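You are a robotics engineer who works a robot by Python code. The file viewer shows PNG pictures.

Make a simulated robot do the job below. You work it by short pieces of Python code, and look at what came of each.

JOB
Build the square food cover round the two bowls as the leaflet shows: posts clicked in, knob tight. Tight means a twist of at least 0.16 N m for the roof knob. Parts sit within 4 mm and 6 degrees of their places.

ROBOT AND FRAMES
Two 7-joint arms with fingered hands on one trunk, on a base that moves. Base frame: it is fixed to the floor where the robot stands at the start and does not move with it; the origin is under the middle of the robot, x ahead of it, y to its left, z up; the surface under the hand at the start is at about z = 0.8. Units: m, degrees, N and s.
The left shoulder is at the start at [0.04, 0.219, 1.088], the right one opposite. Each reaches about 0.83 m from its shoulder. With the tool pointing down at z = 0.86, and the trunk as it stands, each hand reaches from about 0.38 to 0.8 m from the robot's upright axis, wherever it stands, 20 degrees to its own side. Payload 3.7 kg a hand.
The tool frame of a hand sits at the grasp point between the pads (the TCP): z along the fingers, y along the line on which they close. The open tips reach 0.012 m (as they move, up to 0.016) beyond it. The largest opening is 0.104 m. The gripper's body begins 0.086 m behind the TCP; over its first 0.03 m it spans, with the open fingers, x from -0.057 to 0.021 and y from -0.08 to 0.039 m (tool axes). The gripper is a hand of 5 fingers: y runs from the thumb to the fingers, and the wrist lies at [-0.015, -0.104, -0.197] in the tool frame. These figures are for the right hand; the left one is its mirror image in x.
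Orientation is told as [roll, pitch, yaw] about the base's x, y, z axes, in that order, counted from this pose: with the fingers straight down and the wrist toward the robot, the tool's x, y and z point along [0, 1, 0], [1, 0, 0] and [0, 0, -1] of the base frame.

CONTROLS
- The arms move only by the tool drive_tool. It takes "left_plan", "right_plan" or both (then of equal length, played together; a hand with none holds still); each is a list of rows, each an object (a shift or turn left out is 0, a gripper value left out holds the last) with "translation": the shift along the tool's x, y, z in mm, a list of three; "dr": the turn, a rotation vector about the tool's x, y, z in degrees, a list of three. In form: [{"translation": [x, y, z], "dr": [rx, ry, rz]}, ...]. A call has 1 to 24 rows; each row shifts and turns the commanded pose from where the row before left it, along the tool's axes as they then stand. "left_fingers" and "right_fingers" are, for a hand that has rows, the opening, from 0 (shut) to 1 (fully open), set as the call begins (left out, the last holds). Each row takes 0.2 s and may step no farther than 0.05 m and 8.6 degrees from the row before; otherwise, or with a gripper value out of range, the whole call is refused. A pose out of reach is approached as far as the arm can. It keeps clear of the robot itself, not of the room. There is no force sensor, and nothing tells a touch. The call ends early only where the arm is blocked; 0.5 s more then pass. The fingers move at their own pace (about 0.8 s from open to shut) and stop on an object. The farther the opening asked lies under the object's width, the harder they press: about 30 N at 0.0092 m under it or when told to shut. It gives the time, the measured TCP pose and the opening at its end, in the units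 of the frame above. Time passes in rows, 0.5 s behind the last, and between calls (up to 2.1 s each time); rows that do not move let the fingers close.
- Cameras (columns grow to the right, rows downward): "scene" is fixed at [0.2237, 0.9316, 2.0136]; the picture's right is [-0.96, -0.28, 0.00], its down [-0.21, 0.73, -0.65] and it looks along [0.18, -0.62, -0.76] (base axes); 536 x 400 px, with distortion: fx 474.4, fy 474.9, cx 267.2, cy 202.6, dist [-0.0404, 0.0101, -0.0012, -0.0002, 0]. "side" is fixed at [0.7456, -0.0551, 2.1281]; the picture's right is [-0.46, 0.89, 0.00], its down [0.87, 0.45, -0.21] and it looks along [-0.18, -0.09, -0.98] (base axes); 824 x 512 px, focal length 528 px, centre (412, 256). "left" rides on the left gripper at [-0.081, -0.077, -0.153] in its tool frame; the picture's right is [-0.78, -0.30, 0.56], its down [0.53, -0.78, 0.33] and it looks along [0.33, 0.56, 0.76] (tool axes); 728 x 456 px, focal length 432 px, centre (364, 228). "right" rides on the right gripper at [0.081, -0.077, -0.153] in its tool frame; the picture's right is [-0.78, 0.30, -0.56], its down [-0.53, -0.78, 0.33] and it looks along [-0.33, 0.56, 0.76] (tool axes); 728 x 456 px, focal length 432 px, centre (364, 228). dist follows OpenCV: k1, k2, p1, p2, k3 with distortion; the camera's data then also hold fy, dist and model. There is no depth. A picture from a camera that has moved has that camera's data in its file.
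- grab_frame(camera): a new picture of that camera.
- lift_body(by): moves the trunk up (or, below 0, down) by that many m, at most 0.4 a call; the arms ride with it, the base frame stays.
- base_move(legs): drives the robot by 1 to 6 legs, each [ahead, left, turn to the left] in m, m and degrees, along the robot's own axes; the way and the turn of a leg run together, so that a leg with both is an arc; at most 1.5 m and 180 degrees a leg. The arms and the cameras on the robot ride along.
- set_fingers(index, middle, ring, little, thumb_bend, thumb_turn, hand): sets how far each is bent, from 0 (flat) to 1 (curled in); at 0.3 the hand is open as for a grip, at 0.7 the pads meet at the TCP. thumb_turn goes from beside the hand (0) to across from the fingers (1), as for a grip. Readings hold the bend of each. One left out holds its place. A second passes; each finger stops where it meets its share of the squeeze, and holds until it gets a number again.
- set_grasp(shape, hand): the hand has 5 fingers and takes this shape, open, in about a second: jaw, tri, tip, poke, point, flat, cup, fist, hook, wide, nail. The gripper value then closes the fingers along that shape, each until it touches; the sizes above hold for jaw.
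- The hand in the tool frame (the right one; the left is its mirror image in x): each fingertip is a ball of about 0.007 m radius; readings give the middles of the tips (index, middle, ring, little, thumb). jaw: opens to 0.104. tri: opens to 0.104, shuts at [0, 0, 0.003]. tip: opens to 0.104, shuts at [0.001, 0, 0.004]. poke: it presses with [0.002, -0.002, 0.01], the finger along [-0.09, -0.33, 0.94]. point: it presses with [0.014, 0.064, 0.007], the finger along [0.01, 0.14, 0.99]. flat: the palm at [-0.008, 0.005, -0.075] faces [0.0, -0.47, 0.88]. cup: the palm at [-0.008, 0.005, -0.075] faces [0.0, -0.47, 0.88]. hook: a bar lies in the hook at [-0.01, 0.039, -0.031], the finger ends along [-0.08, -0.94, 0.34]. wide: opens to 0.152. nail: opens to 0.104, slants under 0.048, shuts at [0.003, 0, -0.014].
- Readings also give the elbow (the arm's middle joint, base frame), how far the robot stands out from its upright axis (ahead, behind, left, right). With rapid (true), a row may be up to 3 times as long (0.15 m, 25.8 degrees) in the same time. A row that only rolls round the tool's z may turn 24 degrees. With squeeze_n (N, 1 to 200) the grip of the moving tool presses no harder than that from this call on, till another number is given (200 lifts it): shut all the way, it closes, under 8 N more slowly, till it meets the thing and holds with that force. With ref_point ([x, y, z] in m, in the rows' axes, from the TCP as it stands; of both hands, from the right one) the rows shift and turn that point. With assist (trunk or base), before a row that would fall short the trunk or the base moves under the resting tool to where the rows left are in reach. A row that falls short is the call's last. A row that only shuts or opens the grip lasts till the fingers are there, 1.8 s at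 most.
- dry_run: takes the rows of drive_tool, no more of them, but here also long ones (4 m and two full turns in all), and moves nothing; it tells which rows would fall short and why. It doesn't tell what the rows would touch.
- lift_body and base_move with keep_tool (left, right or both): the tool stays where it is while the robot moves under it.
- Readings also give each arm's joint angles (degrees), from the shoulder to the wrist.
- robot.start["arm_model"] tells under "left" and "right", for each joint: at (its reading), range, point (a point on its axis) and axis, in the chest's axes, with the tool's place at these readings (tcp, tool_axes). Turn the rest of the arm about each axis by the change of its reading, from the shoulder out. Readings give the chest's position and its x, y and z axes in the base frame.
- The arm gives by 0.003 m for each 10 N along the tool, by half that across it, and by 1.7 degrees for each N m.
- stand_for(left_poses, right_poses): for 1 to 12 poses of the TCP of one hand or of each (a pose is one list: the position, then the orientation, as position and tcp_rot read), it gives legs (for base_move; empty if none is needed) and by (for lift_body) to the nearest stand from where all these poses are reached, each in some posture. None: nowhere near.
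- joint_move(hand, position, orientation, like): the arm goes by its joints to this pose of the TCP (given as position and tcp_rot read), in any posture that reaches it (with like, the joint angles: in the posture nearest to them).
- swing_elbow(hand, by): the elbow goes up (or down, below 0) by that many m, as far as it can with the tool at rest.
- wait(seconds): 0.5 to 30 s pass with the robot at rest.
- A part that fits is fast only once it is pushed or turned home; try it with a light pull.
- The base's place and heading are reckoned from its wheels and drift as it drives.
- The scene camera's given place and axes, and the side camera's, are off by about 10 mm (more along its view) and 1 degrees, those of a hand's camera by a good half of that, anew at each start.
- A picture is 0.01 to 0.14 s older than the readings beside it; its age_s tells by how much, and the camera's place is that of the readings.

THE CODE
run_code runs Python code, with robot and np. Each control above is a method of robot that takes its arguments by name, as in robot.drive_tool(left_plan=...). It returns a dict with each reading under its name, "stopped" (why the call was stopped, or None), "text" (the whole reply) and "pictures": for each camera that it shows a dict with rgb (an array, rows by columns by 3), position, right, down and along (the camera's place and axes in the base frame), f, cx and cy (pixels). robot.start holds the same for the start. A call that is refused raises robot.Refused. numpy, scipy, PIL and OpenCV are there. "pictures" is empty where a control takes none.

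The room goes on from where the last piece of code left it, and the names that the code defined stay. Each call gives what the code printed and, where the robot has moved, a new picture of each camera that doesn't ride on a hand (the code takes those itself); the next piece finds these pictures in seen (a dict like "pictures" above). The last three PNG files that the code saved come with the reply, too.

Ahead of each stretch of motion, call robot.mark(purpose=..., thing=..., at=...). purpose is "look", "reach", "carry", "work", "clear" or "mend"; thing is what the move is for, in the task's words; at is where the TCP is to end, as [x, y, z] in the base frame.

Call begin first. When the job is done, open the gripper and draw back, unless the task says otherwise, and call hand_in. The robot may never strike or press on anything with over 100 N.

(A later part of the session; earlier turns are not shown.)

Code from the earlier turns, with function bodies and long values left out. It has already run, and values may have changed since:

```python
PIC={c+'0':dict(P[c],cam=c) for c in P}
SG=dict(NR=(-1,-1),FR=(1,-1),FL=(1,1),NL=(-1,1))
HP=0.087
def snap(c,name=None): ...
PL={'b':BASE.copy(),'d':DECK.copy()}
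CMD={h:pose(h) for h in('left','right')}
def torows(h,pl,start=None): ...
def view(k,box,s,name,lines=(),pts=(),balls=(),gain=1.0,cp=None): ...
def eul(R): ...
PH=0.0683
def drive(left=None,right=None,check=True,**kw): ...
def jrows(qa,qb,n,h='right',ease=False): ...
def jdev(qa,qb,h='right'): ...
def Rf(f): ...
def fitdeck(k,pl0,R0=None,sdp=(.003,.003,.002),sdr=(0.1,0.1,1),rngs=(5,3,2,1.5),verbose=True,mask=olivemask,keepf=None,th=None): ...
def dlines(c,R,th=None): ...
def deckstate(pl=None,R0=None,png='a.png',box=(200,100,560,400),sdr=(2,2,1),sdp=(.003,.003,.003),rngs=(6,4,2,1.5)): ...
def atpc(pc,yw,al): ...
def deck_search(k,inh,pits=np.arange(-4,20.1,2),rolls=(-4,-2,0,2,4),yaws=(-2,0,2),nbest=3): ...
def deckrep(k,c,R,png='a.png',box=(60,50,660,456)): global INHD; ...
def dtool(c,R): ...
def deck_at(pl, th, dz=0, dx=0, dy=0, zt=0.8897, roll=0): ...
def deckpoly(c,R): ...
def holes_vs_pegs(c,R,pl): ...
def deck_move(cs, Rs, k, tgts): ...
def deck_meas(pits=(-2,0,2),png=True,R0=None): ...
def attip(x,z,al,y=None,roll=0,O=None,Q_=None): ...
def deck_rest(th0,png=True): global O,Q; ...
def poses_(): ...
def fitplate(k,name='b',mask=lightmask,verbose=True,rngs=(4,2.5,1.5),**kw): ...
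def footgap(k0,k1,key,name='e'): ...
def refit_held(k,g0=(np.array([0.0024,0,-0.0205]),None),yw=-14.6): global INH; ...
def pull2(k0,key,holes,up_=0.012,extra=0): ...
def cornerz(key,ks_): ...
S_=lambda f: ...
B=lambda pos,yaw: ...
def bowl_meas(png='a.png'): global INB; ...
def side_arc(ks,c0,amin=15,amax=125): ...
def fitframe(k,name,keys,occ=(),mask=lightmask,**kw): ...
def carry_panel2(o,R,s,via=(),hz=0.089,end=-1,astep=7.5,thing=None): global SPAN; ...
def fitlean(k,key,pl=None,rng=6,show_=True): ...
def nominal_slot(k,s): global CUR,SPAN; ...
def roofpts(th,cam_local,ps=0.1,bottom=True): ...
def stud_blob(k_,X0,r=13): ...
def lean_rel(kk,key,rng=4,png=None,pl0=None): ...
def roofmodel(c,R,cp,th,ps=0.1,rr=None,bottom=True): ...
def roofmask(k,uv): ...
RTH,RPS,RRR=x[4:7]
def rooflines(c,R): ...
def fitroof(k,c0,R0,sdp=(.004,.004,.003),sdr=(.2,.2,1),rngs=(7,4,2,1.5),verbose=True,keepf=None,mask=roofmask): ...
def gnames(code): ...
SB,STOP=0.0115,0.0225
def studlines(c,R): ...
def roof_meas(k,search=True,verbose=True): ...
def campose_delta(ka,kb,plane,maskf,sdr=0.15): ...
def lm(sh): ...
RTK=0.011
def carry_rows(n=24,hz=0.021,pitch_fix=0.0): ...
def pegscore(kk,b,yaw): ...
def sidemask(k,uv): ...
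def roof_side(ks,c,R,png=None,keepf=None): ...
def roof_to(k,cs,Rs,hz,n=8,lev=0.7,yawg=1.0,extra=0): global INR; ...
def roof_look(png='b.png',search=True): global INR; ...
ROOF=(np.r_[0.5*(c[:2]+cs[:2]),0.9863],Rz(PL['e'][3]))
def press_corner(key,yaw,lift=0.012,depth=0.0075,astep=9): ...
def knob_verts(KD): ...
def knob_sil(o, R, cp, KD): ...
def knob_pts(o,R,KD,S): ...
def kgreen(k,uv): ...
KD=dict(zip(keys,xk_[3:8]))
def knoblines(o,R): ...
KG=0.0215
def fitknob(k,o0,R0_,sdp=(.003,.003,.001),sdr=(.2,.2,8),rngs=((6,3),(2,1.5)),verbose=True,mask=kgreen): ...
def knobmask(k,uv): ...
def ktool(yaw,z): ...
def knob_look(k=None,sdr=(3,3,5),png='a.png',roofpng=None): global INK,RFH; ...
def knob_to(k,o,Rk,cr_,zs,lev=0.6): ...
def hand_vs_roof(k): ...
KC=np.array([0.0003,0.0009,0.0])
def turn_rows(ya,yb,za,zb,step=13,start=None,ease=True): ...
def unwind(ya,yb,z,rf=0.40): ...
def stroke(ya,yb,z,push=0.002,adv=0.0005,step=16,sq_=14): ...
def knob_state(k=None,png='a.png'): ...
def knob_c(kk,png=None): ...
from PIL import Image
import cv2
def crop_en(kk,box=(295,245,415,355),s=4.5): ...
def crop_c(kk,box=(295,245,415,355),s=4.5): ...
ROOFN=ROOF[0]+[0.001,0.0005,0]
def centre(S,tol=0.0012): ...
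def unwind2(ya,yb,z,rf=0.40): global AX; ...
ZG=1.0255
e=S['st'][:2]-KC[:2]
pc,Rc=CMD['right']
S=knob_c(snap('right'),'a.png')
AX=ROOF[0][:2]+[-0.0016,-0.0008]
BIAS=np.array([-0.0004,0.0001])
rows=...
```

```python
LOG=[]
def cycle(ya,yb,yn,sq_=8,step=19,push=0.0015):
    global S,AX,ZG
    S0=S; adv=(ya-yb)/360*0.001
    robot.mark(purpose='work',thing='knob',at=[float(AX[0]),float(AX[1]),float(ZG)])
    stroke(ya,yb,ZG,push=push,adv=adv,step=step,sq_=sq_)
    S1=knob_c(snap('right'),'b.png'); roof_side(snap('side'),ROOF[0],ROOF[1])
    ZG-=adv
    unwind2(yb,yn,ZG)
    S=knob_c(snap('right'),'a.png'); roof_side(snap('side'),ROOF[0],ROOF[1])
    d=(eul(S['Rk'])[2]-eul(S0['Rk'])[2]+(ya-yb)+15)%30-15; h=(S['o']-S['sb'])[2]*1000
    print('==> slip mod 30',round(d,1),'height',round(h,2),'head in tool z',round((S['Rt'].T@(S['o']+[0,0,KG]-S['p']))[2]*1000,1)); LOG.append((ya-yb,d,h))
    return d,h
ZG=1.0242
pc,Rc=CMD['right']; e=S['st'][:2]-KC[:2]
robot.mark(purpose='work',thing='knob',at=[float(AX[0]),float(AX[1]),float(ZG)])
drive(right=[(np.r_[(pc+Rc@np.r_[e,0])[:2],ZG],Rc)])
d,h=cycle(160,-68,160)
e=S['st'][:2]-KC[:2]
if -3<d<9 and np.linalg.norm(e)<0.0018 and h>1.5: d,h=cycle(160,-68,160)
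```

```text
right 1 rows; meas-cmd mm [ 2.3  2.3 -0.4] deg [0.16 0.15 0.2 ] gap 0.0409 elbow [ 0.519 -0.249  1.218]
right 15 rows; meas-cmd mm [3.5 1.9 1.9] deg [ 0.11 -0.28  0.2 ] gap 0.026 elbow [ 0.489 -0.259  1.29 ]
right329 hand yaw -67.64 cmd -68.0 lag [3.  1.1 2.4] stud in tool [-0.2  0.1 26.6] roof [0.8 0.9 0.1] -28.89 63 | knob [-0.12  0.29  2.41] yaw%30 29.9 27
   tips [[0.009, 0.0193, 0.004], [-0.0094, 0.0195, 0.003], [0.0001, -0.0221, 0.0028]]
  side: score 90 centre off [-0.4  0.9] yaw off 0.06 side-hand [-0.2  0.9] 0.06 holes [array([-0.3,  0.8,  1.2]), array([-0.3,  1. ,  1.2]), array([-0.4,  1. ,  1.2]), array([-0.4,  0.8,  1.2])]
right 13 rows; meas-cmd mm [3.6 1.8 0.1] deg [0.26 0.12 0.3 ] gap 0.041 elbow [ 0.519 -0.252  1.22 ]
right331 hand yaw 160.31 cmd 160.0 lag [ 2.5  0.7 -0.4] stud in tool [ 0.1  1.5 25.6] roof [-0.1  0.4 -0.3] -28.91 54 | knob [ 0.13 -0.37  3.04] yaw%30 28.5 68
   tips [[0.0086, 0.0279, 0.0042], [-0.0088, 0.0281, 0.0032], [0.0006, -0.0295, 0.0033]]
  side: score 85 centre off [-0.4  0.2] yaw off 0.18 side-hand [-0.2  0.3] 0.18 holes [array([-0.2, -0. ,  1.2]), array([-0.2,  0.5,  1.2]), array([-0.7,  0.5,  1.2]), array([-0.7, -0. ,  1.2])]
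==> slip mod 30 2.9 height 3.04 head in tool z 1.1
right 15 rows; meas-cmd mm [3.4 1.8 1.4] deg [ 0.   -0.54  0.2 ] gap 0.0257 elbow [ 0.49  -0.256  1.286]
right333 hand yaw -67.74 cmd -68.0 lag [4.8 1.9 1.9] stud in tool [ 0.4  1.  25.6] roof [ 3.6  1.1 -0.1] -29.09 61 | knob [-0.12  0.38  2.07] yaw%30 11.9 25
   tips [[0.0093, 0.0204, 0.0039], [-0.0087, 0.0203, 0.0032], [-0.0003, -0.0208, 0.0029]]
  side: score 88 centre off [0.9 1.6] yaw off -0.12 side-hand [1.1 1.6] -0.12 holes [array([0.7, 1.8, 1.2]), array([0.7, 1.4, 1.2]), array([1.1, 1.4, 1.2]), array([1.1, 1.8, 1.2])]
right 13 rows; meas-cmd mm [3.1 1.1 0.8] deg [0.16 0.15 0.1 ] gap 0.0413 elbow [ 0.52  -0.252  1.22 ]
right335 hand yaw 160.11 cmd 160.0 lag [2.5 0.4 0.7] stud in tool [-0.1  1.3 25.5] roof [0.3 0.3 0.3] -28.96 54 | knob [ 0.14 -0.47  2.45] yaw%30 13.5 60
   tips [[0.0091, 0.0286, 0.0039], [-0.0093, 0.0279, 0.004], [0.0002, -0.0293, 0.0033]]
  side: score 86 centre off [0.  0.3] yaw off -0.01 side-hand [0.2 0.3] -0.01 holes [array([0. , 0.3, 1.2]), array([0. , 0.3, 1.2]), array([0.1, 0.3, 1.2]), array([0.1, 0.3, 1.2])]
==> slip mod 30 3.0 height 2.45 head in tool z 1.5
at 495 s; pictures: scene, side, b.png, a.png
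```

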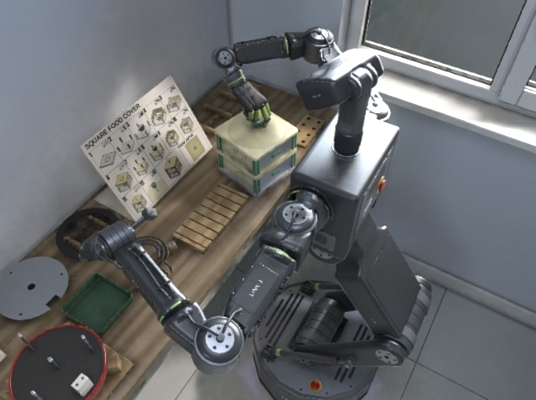

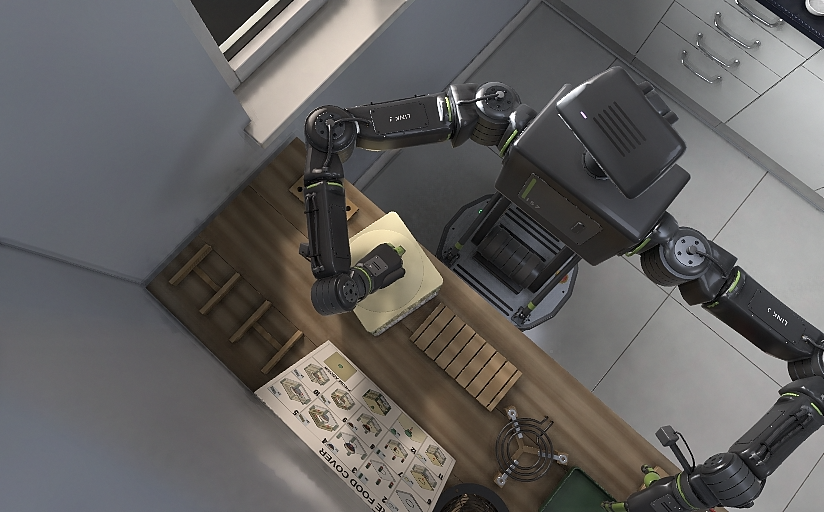

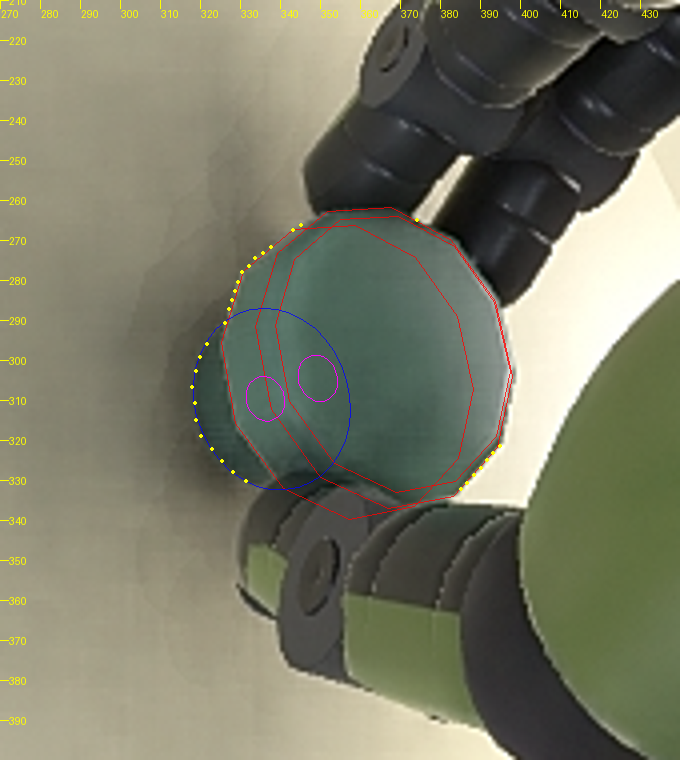

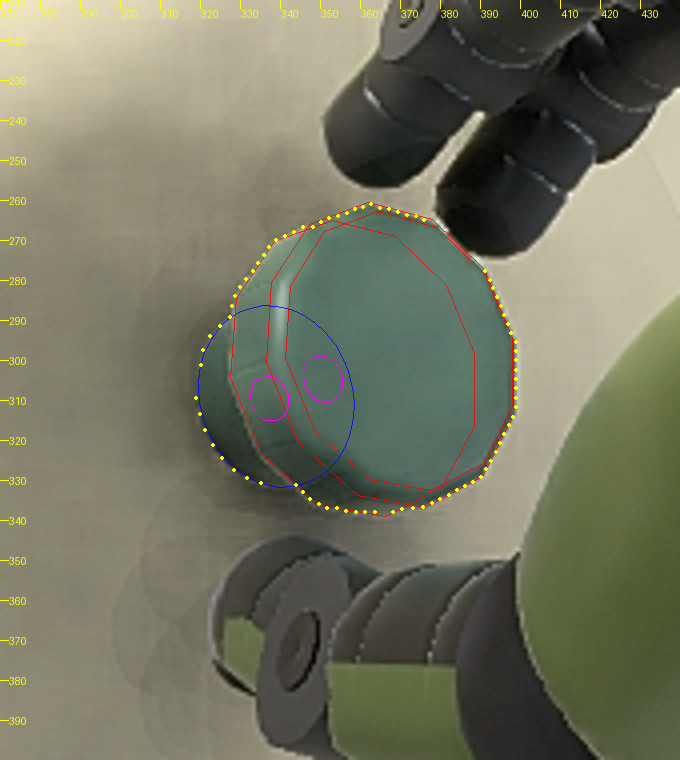

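```python
ZG+=0.0008; AX=AX+[-0.0004,-0.0003]; BIAS=BIAS+[0.0002,0.0004]
for i in range(3):
    d,h=cycle(160,-68,160)
    e=S['st'][:2]-KC[:2]
    if not(0<d<6.5 and np.linalg.norm(e)<0.002 and h>0.9 and abs(eul(S['R'])[2]+28.9)<0.6): break
print(LOG)
```

```text
0.35, 0.35, 0.35, 0.36, 0.98], 'left_fingertips': [[-0.0057, 0.0524, 0.0042], [0.0115, 0.0526, 0.0044], [0.0281, 0.0528, 0.0003], [0.0431, 0.053, -0.0171], [-0.0005, -0.0532, 0.0034]], 'left_joint angles': [91.8, 94.5, -78.2, 110.8, 89.0, -66.2, 9.5], 'left_elbow': [0.4182, 0.6027, 1.17], 'right_position': [0.59, -0.2022, 1.0228], 'right_tcp_rot': [0.5, -0.2, -67.8], 'right_finger_gap': 0.0257, 'right_shape': 'tri', 'right_bend': [0.6, 0.6, 1.0, 1.0, 0.61, 1.0], 'right_fingertips': [[0.0093, 0.0204, 0.0039], [-0.0087, 0.0203, 0.0032], [-0.0252, -0.0045, -0.0663], [-0.0373, -0.005, -0.0704], [-0.0003, -0.0208, 0.0029]], 'right_joint angles': [119.6, 40.2, -110.9, 129.0, 81.3, -102.7, 136.8], 'right_elbow': [0.4108, -0.3705, 1.2859], "right joints allow a turn about the tool's z of": [70.0, -290.0], 'trunk travel left (down, up)': [-0.405, 0.067], 'robot x, y, heading': [0.2532, 0.09, -14.2], 'stands out': [0.491, 0.341, 0.597, 0.48], 'chest position': [0.255, 0.0925, 1.1671], 'chest axes': [[0.97, -0.2431, -0.0005], [0.2431, 0.97, -0.0012], [0.0008, 0.001, 1.0]]}, {'stopped': None, 'taken': ''}, {'stopped': None, 'taken': ''}, {'stopped': None, 'clock': 495.4, 'left_position': [0.7652, 0.4219, 1.0386], 'left_tcp_rot': [-0.1, 0.0, -22.0], 'left_finger_gap': 0.0901, 'left_shape': 'wide', 'left_bend': [0.35, 0.35, 0.35, 0.35, 0.36, 0.98], 'left_fingertips': [[-0.0057, 0.0524, 0.0042], [0.0115, 0.0526, 0.0044], [0.0281, 0.0528, 0.0003], [0.0431, 0.053, -0.0171], [-0.0005, -0.0532, 0.0034]], 'left_joint angles': [91.6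, 94.8, -78.4, 111.0, 89.0, -65.9, 9.5], 'left_elbow': [0.4177, 0.6017, 1.1741], 'right_position': [0.5909, -0.2036, 1.0237], 'right_tcp_rot': [-0.1, -0.2, 160.1], 'right_finger_gap': 0.0413, 'right_shape': 'tri', 'right_bend': [0.54, 0.54, 0.95, 0.96, 0.55, 1.0], 'right_fingertips': [[0.0091, 0.0286, 0.0039], [-0.0093, 0.0279, 0.004], [-0.0249, -0.0073, -0.0564], [-0.0359, -0.0089, -0.0621], [0.0002, -0.0293, 0.0033]], 'right_joint angles': [101.8, 39.6, -98.2, 88.3, 130.6, -110.5, -120.4], 'right_elbow': [0.44, -0.3736, 1.2195], "right joints allow a turn about the tool's z of": [300.0, -60.0], 'trunk travel left (down, up)': [-0.405, 0.067], 'robot x, y, heading': [0.2532, 0.09, -14.2], 'stands out': [0.567, 0.339, 0.597, 0.475], 'chest position': [0.2552, 0.0923, 1.1679], 'chest axes': [[0.97, -0.243, -0.0015], [0.243, 0.97, -0.0011], [0.0018, 0.0007, 1.0]]}, {'stopped': None, 'taken': ''}, {'stopped': None, 'taken': ''}, (228, np.float64(3.0), np.float64(2.4478169650442583)), {'stopped': None, 'clock': 499.3, 'left_position': [0.7651, 0.4219, 1.0389], 'left_tcp_rot': [-0.1, 0.0, -22.0], 'left_finger_gap': 0.0901, 'left_shape': 'wide', 'left_bend': [0.35, 0.35, 0.35, 0.35, 0.36, 0.98], 'left_fingertips': [[-0.0057, 0.0524, 0.0042], [0.0115, 0.0526, 0.0044], [0.0281, 0.0528, 0.0003], [0.0431, 0.053, -0.0171], [-0.0005, -0.0532, 0.0034]], 'left_joint angles': [91.8, 94.6, -78.2, 110.8, 89.0, -66.2, 9.5], 'left_elbow': [0.4178, 0.6038, 1.1738], 'right_position': [0.59, -0.203, 1.0232], 'right_tcp_rot': [0.5, -0.1, -67.7], 'right_finger_gap': 0.0244, 'right_shape': 'tri', 'right_bend': [0.6, 0.6, 1.0, 1.0, 0.6, 1.0], 'right_fingertips': [[0.0087, 0.0196, 0.0041], [-0.01, 0.0197, 0.0044], [-0.0248, -0.0044, -0.0647], [-0.0372, -0.0066, -0.0714], [-0.0008, -0.0211, 0.0032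]], 'right_joint angles': [120.1, 40.3, -111.5, 129.2, 81.4, -102.1, 136.6], 'right_elbow': [0.4108, -0.3706, 1.2887], "right joints allow a turn about the tool's z of": [70.0, -290.0], 'trunk travel left (down, up)': [-0.405, 0.067], 'robot x, y, heading': [0.2532, 0.09, -14.2], 'stands out': [0.491, 0.341, 0.597, 0.48], 'chest position': [0.2549, 0.0922, 1.1672], 'chest axes': [[0.97, -0.2431, -0.0008], [0.2431, 0.97, -0.0012], [0.001, 0.001, 1.0]]}, {'stopped': None, 'taken': ''}, {'stopped': None, 'taken': ''}, {'stopped': None, 'clock': 502.7, 'left_position': [0.7654, 0.4219, 1.0388], 'left_tcp_rot': [-0.1, 0.0, -22.0], 'left_finger_gap': 0.0901, 'left_shape': 'wide', 'left_bend': [0.35, 0.35, 0.35, 0.35, 0.36, 0.98], 'left_fingertips': [[-0.0057, 0.0524, 0.0042], [0.0115, 0.0526, 0.0044], [0.0281, 0.0528, 0.0003], [0.0431, 0.053, -0.0171], [-0.0005, -0.0532, 0.0034]], 'left_joint angles': [91.9, 94.6, -78.1, 110.8, 89.1, -66.3, 9.4], 'left_elbow': [0.4182, 0.6043, 1.1711], 'right_position': [0.5926, -0.2031, 1.023], 'right_tcp_rot': [-0.2, -0.3, 160.5], 'right_finger_gap': 0.0408, 'right_shape': 'tri', 'right_bend': [0.53, 0.54, 0.95, 0.96, 0.54, 1.0], 'right_fingertips': [[0.0093, 0.0287, 0.0046], [-0.0086, 0.028, 0.0044], [-0.0248, -0.0077, -0.0562], [-0.0359, -0.0082, -0.0618], [-0.0001, -0.0278, 0.003]], 'right_joint angles': [102.6, 39.3, -98.9, 88.2, 131.1, -110.4, -120.9], 'right_elbow': [0.4407, -0.3734, 1.2208], "right joints allow a turn about the tool's z of": [300.0, -60.0], 'trunk travel left (down, up)': [-0.405, 0.067], 'robot x, y, heading': [0.2532, 0.09, -14.2], 'stands out': [0.567, 0.341, 0.597, 0.475], 'chest position': [0.2562, 0.0918, 1.1662], 'chest axes': [[0.97, -0.243, -0.0015], [0.243, 0.97, -0.001], [0.0017, 0.0006, 1.0]]}, {'stopped':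 None, 'taken': ''}, {'stopped': None, 'taken': ''}, (228, np.float64(4.019999999999982), np.float64(1.7938683481258932)), {'stopped': None, 'clock': 506.6, 'left_position': [0.7647, 0.4215, 1.039], 'left_tcp_rot': [-0.1, 0.0, -22.0], 'left_finger_gap': 0.0901, 'left_shape': 'wide', 'left_bend': [0.35, 0.35, 0.35, 0.35, 0.36, 0.98], 'left_fingertips': [[-0.0057, 0.0524, 0.0042], [0.0115, 0.0526, 0.0044], [0.0281, 0.0528, 0.0003], [0.0431, 0.053, -0.0171], [-0.0005, -0.0532, 0.0034]], 'left_joint angles': [91.6, 94.6, -78.4, 110.8, 89.0, -65.9, 9.4], 'left_elbow': [0.4166, 0.6017, 1.1727], 'right_position': [0.5891, -0.2043, 1.0214], 'right_tcp_rot': [0.2, 0.0, -68.0], 'right_finger_gap': 0.0067, 'right_shape': 'tri', 'right_bend': [0.71, 0.69, 1.0, 1.0, 0.74, 1.0], 'right_fingertips': [[0.0078, 0.0048, 0.0028], [-0.008, 0.0084, 0.0032], [-0.0253, -0.0052, -0.066], [-0.0366, -0.0058, -0.0712], [-0.0026, -0.0026, -0.0013]], 'right_joint angles': [119.1, 40.4, -111.0, 129.1, 81.2, -102.8, 136.8], 'right_elbow': [0.4095, -0.3723, 1.2839], "right joints allow a turn about the tool's z of": [70.0, -290.0], 'trunk travel left (down, up)': [-0.405, 0.067], 'robot x, y, heading': [0.2532, 0.0901, -14.2], 'stands out': [0.491, 0.34, 0.596, 0.482], 'chest position': [0.255, 0.091, 1.1684], 'chest axes': [[0.97, -0.2431, -0.0005], [0.2431, 0.97, -0.0004], [0.0006, 0.0003, 1.0]]}, {'stopped': None, 'taken': ''}, {'stopped': None, 'taken': ''}, {'stopped': None, 'clock': 510.1, 'left_position': [0.7652, 0.4217, 1.0389], 'left_tcp_rot': [-0.1, 0.0, -22.0], 'left_finger_gap': 0.0901, 'left_shape': 'wide', 'left_bend': [0.35, 0.35, 0.35, 0.35, 0.36, 0.98], 'left_fingertips': [[-0.0057, 0.0524, 0.0042], [0.0115, 0.0526, 0.0044], [0.0281, 0.0528, 0.0003], [0.0431, 0.053, -0.0171], [-0.0005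, -0.0532, 0.0034]], 'left_joint angles': [91.8, 94.7, -78.1, 110.9, 89.1, -66.3, 9.4], 'left_elbow': [0.4181, 0.6035, 1.1726], 'right_position': [0.5908, -0.2039, 1.0224], 'right_tcp_rot': [-0.2, -0.4, 160.2], 'right_finger_gap': 0.0432, 'right_shape': 'tri', 'right_bend': [0.54, 0.54, 0.95, 0.96, 0.53, 1.0], 'right_fingertips': [[0.0088, 0.0285, 0.0042], [-0.0085, 0.029, 0.0036], [-0.0254, -0.0068, -0.0554], [-0.0365, -0.0088, -0.0623], [-0.0003, -0.0293, 0.0026]], 'right_joint angles': [102.2, 39.4, -98.8, 87.9, 130.9, -110.5, -121.0], 'right_elbow': [0.4425, -0.3742, 1.2165], "right joints allow a turn about the tool's z of": [300.0, -60.0], 'trunk travel left (down, up)': [-0.405, 0.067], 'robot x, y, heading': [0.2532, 0.09, -14.2], 'stands out': [0.568, 0.341, 0.597, 0.475], 'chest position': [0.256, 0.0918, 1.1668], 'chest axes': [[0.97, -0.243, -0.0015], [0.243, 0.97, -0.0009], [0.0017, 0.0005, 1.0]]}, {'stopped': None, 'taken': ''}, {'stopped': None, 'taken': ''}, (228, np.float64(-13.740000000000009), np.float64(9.520384326158204))]
at 510 s; pictures: scene, side, b.png, a.png
```

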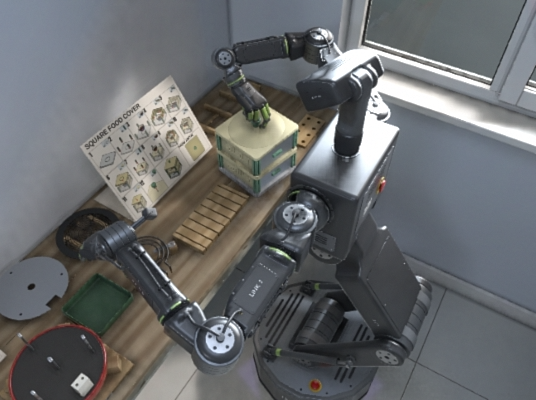

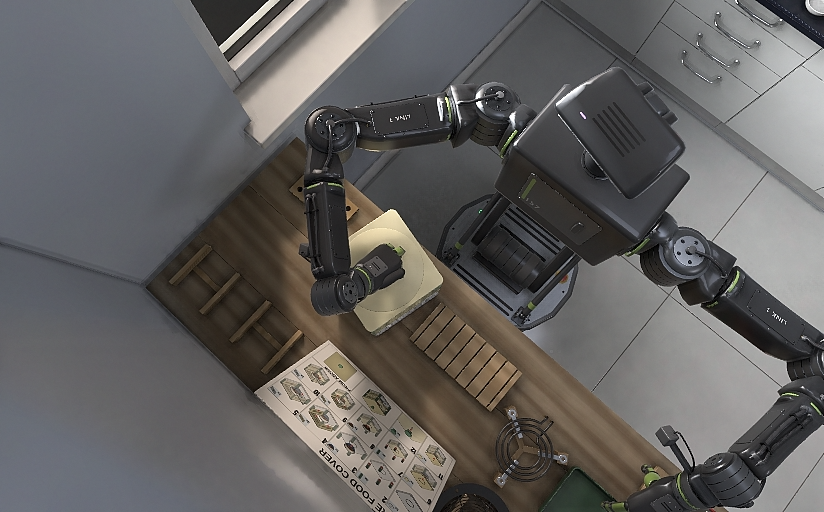

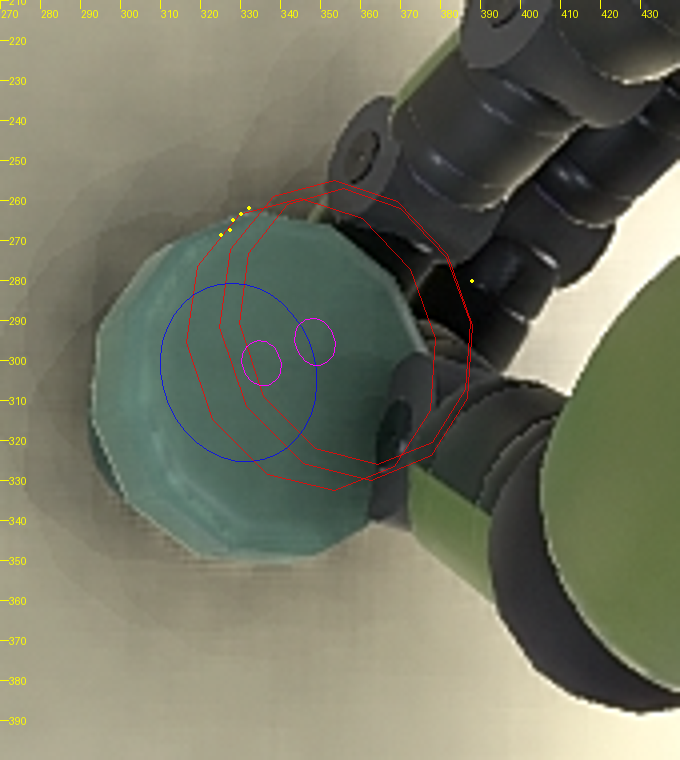

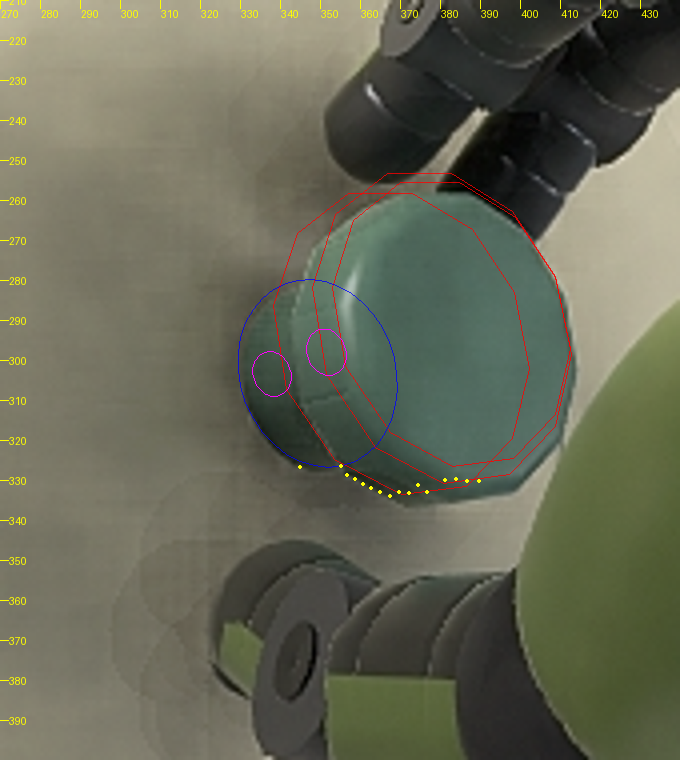

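```python
keys=list(PIC.keys())[-6:]; print(keys)
kg=[x for x in keys if x.startswith('right')]
view(kg[-2],(0,0,728,456),1.8,'a.png'); view(kg[-1],(0,0,728,456),1.8,'b.png')
sd=[x for x in list(PIC.keys())[-12:] if x.startswith('side')]
ims=[np.array(view(x,(300,190,460,350),4,None))[:,:,:3] for x in sd[-3:]]
ksc=snap('scene'); im2=np.array(view(ksc,(200,90,320,210),16/3,None,gain=1.4))[:,:,:3]
print([i.shape for i in ims],im2.shape)
Image.fromarray(np.vstack([np.hstack(ims[:2]),np.hstack([ims[2],im2[:640,:640]])])).save('c.png')
```

```text
['right339', 'side340', 'right341', 'side342', 'right343', 'side344']
[(640, 640, 3), (640, 640, 3), (640, 640, 3)] (640, 640, 3)
at 510 s; pictures: a.png, b.png, c.png
```

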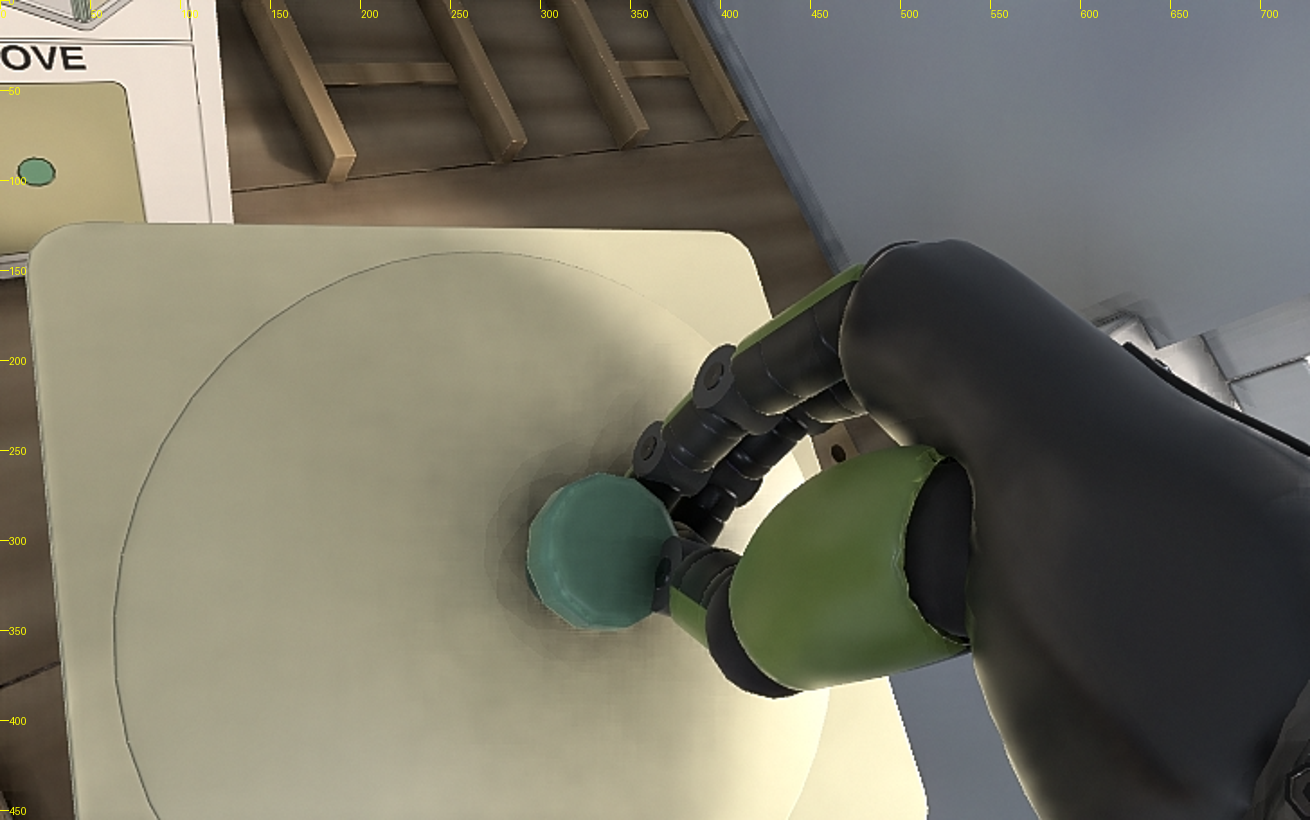

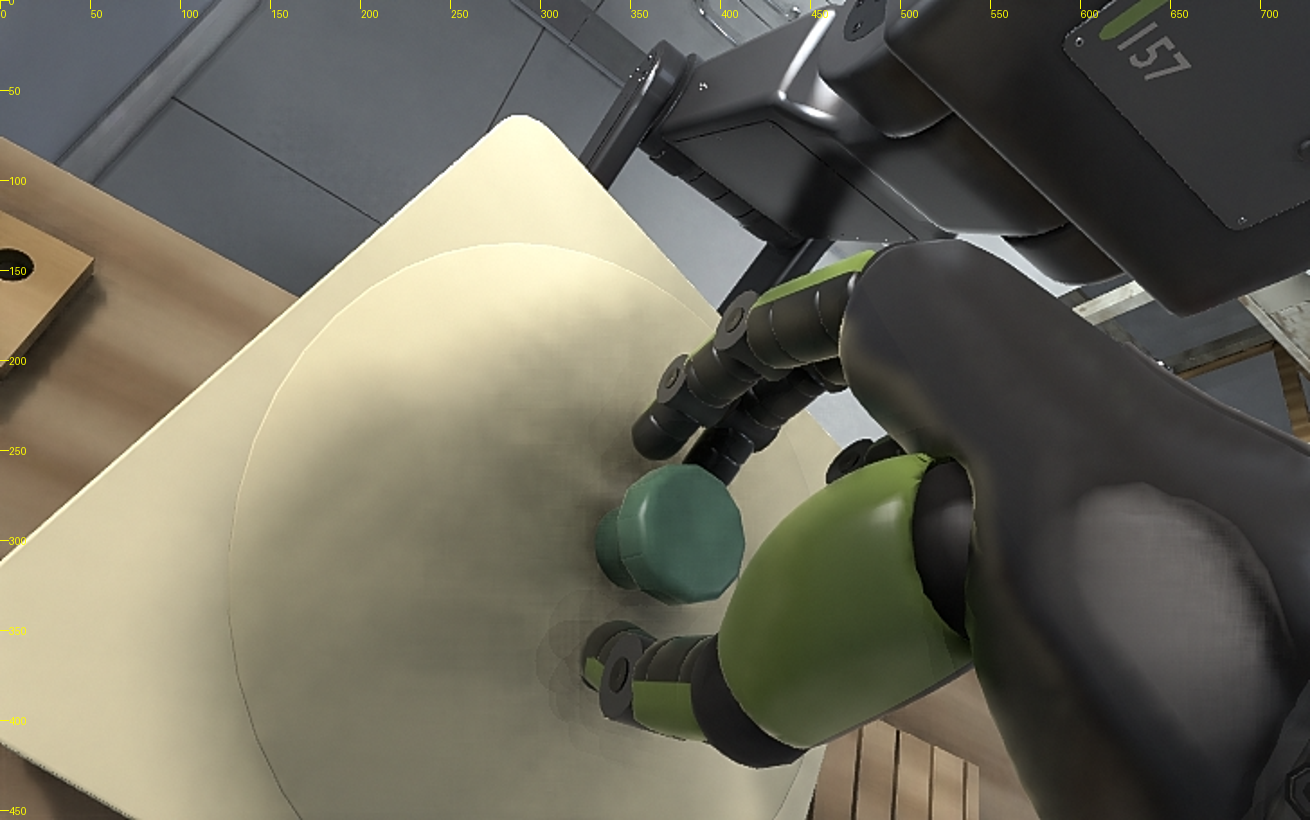

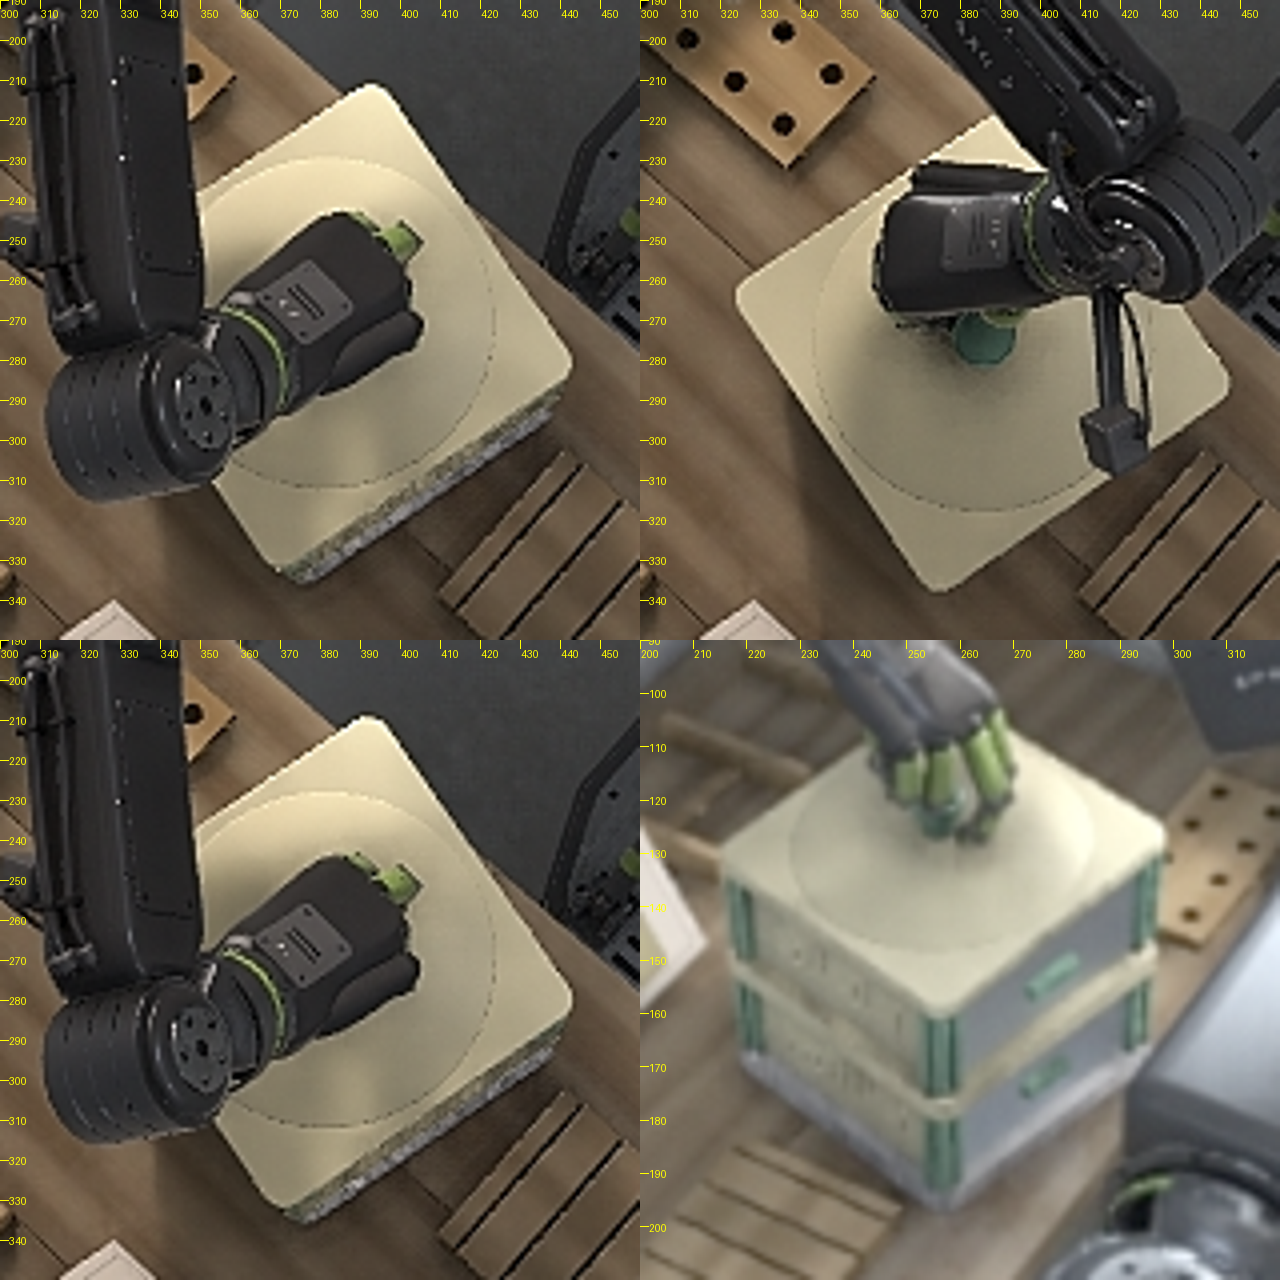

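```python
LOG=[x for x in LOG if isinstance(x,dict)]
for kk in ('right335','right339','right341','right343'):
    best=None
    for dz in (0,0.004,0.008,0.012):
      for dxy in ([0,0],[0.004,0],[-0.004,0],[0,0.004],[0,-0.004])+(([0.008,0.01],[0.004,0.012],[0.01,0.006]) if kk=='right341' else ()):
        c2,R2,sc=fitroof(kk,np.r_[ROOFN[:2]+dxy,0.9863+dz],ROOF[1],sdp=(.005,.005,.005),sdr=(3,3,2),rngs=(12,8,4,2,1.5),verbose=False)
        if best is None or sc>best[0]: best=(sc,c2,R2)
    sc,c2,R2=best; print(kk,round(sc),((c2-ROOF[0])*1000).round(1),eul(ROOF[1].T@R2))
    if kk=='right343': view(kk,(0,0,728,456),1.8,'a.png',lines=rooflines(c2,R2)); RNOW=(c2,R2)
    if kk=='right341': view(kk,(0,0,728,456),1.8,'b.png',lines=rooflines(c2,R2))
print([x for x in PIC if x.startswith('scene')][-4:])
```

```text
right335 55 [0.2 0.3 0.2] [ 0.25  0.3  -0.1 ]
right339 53 [ 1.4 -0.3 -0.9] [ 0.16  0.27 -0.36]
right341 62 [ 8.2 15.1  9.5] [-5.96  0.4   0.02]
right343 52 [0.6 0.4 6.9] [-4.22  0.38  0.37]
['scene277', 'scene285', 'scene290', 'scene345']
at 510 s; pictures: b.png, a.png
```

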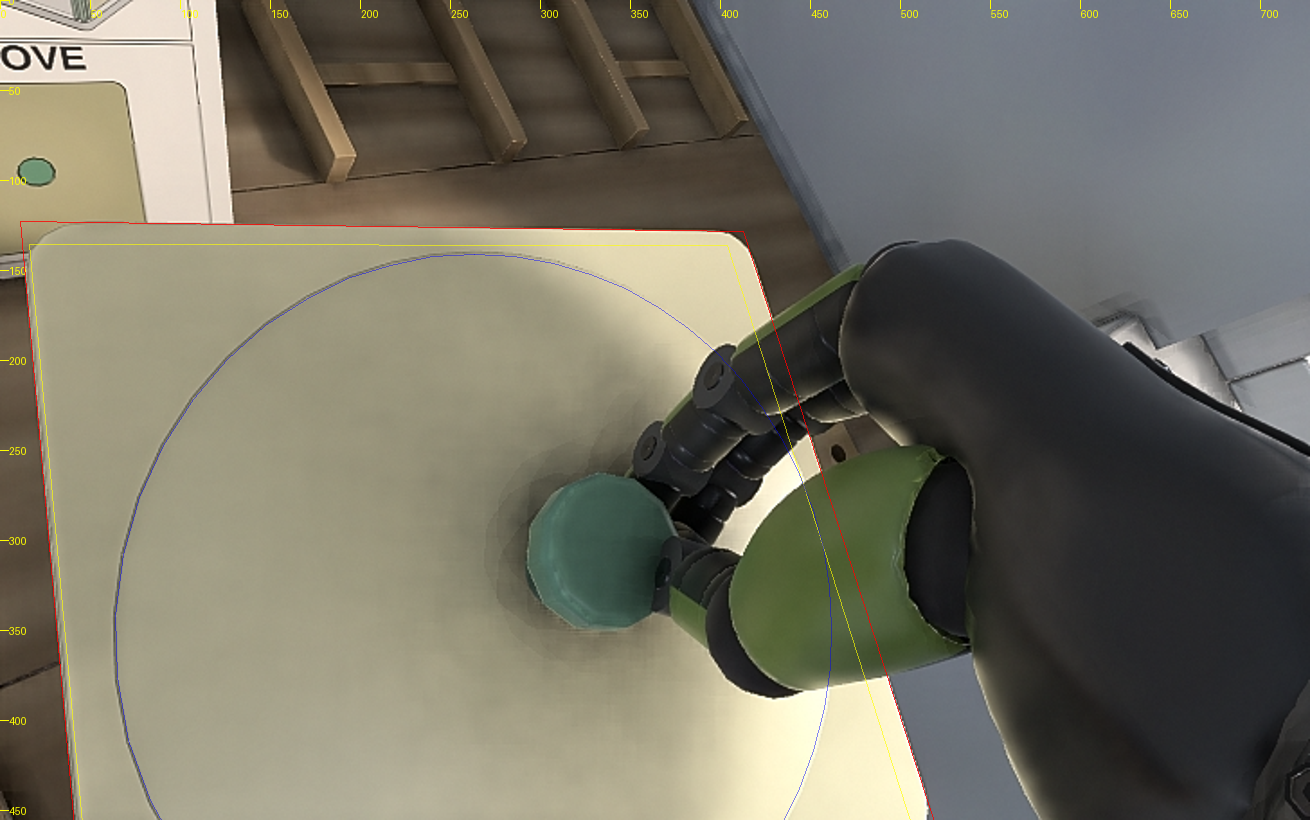

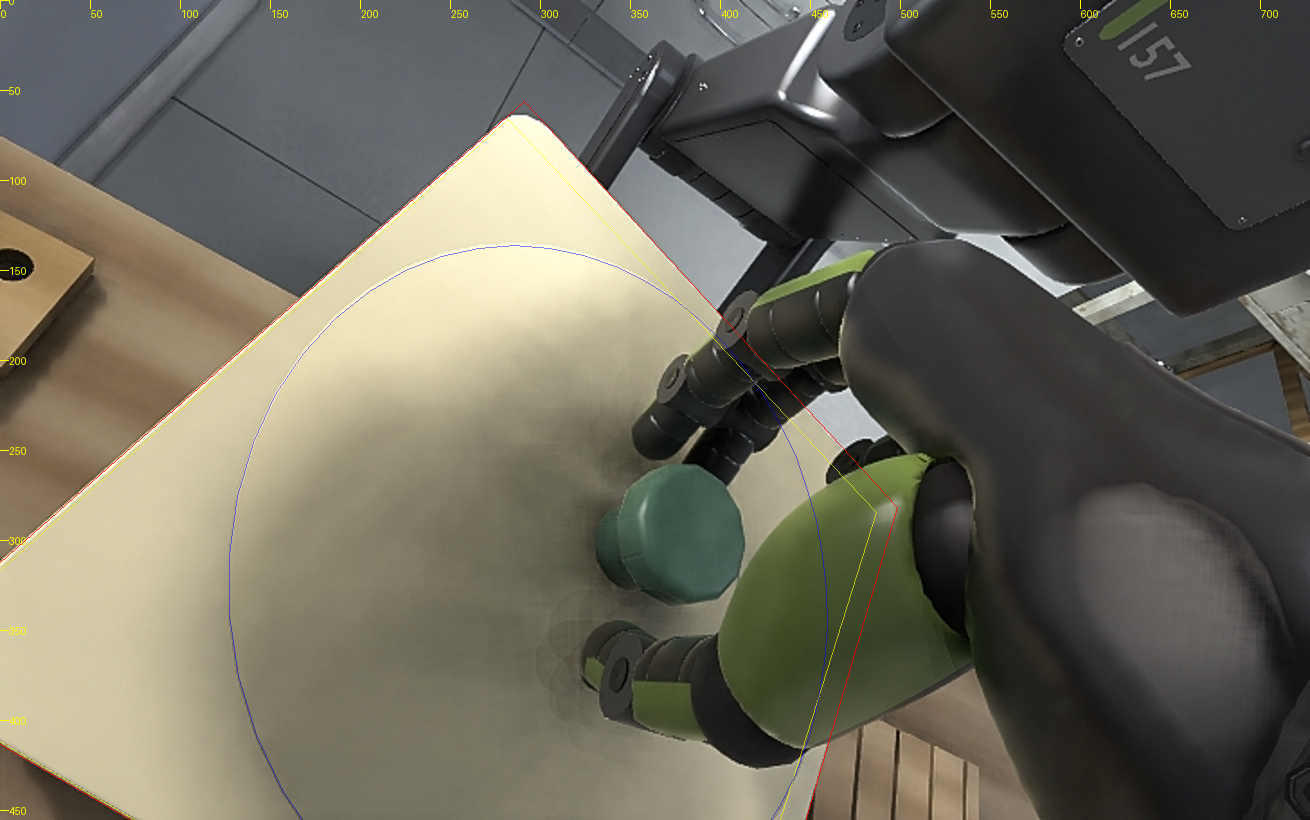

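```python
box=(208,100,308,205)
a=np.array(view('scene290',box,8,None,gain=1.4))[:,:,:3]; b=np.array(view('scene345',box,8,None,gain=1.4))[:,:,:3]
Image.fromarray(np.hstack([a,b])).save('a.png')
print([ (x,PIC[x].get('clock',PIC[x].get('t'))) for x in PIC if x.startswith('scene')][-5:], PIC['scene345'].keys())
view(snap('left'),(0,0,728,456),1.8,'b.png')
print(PL.keys(), PL['e'], HP, PH, RTK, RTH, RPS, SG)
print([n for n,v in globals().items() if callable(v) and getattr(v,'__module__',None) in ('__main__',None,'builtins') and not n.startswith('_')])
```

```text
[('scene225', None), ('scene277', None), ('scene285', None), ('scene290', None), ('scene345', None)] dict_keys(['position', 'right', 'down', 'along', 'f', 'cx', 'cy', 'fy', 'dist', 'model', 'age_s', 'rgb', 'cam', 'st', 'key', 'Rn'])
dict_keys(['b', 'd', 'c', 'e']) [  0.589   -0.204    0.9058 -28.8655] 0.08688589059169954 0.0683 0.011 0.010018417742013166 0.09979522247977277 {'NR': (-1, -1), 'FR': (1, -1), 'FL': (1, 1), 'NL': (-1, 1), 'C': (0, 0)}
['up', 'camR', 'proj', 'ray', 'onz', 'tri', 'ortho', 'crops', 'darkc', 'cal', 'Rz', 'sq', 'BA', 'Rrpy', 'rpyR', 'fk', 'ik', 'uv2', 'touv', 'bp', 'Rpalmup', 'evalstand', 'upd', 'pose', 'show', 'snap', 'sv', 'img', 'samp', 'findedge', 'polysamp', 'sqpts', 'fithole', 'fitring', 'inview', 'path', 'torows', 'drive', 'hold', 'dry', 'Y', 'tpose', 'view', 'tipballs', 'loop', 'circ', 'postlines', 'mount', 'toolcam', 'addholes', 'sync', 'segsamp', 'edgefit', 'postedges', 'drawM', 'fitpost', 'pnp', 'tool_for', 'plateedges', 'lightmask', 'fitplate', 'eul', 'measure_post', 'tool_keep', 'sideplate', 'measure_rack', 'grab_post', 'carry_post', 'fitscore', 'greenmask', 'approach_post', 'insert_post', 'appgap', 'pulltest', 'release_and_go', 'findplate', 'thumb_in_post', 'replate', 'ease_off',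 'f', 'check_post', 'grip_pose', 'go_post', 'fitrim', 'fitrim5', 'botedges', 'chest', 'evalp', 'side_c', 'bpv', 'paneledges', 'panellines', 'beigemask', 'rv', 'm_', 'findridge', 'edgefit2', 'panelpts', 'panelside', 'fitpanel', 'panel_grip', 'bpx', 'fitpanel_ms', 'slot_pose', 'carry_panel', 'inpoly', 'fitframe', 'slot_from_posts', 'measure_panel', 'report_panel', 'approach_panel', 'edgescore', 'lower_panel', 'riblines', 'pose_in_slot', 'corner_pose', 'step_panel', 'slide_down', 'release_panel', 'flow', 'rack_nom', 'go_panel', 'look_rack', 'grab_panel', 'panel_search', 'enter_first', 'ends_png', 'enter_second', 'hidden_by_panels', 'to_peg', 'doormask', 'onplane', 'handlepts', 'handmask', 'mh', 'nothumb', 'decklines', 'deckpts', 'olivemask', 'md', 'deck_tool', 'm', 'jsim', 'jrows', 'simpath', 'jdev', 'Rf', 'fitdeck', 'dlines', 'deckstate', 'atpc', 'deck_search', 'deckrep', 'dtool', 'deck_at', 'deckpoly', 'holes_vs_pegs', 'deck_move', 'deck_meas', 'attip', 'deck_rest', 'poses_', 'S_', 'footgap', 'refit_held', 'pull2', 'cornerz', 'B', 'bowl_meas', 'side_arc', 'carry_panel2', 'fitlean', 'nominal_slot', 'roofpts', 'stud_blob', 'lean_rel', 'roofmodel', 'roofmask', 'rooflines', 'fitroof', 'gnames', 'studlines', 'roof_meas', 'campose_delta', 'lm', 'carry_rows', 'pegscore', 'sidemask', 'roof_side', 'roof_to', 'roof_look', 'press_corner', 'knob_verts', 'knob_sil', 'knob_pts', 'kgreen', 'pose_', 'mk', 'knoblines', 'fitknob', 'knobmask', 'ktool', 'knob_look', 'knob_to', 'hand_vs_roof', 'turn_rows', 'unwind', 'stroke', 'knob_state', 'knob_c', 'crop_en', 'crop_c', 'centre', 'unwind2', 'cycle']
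at 510 s; pictures: a.png, b.png
```

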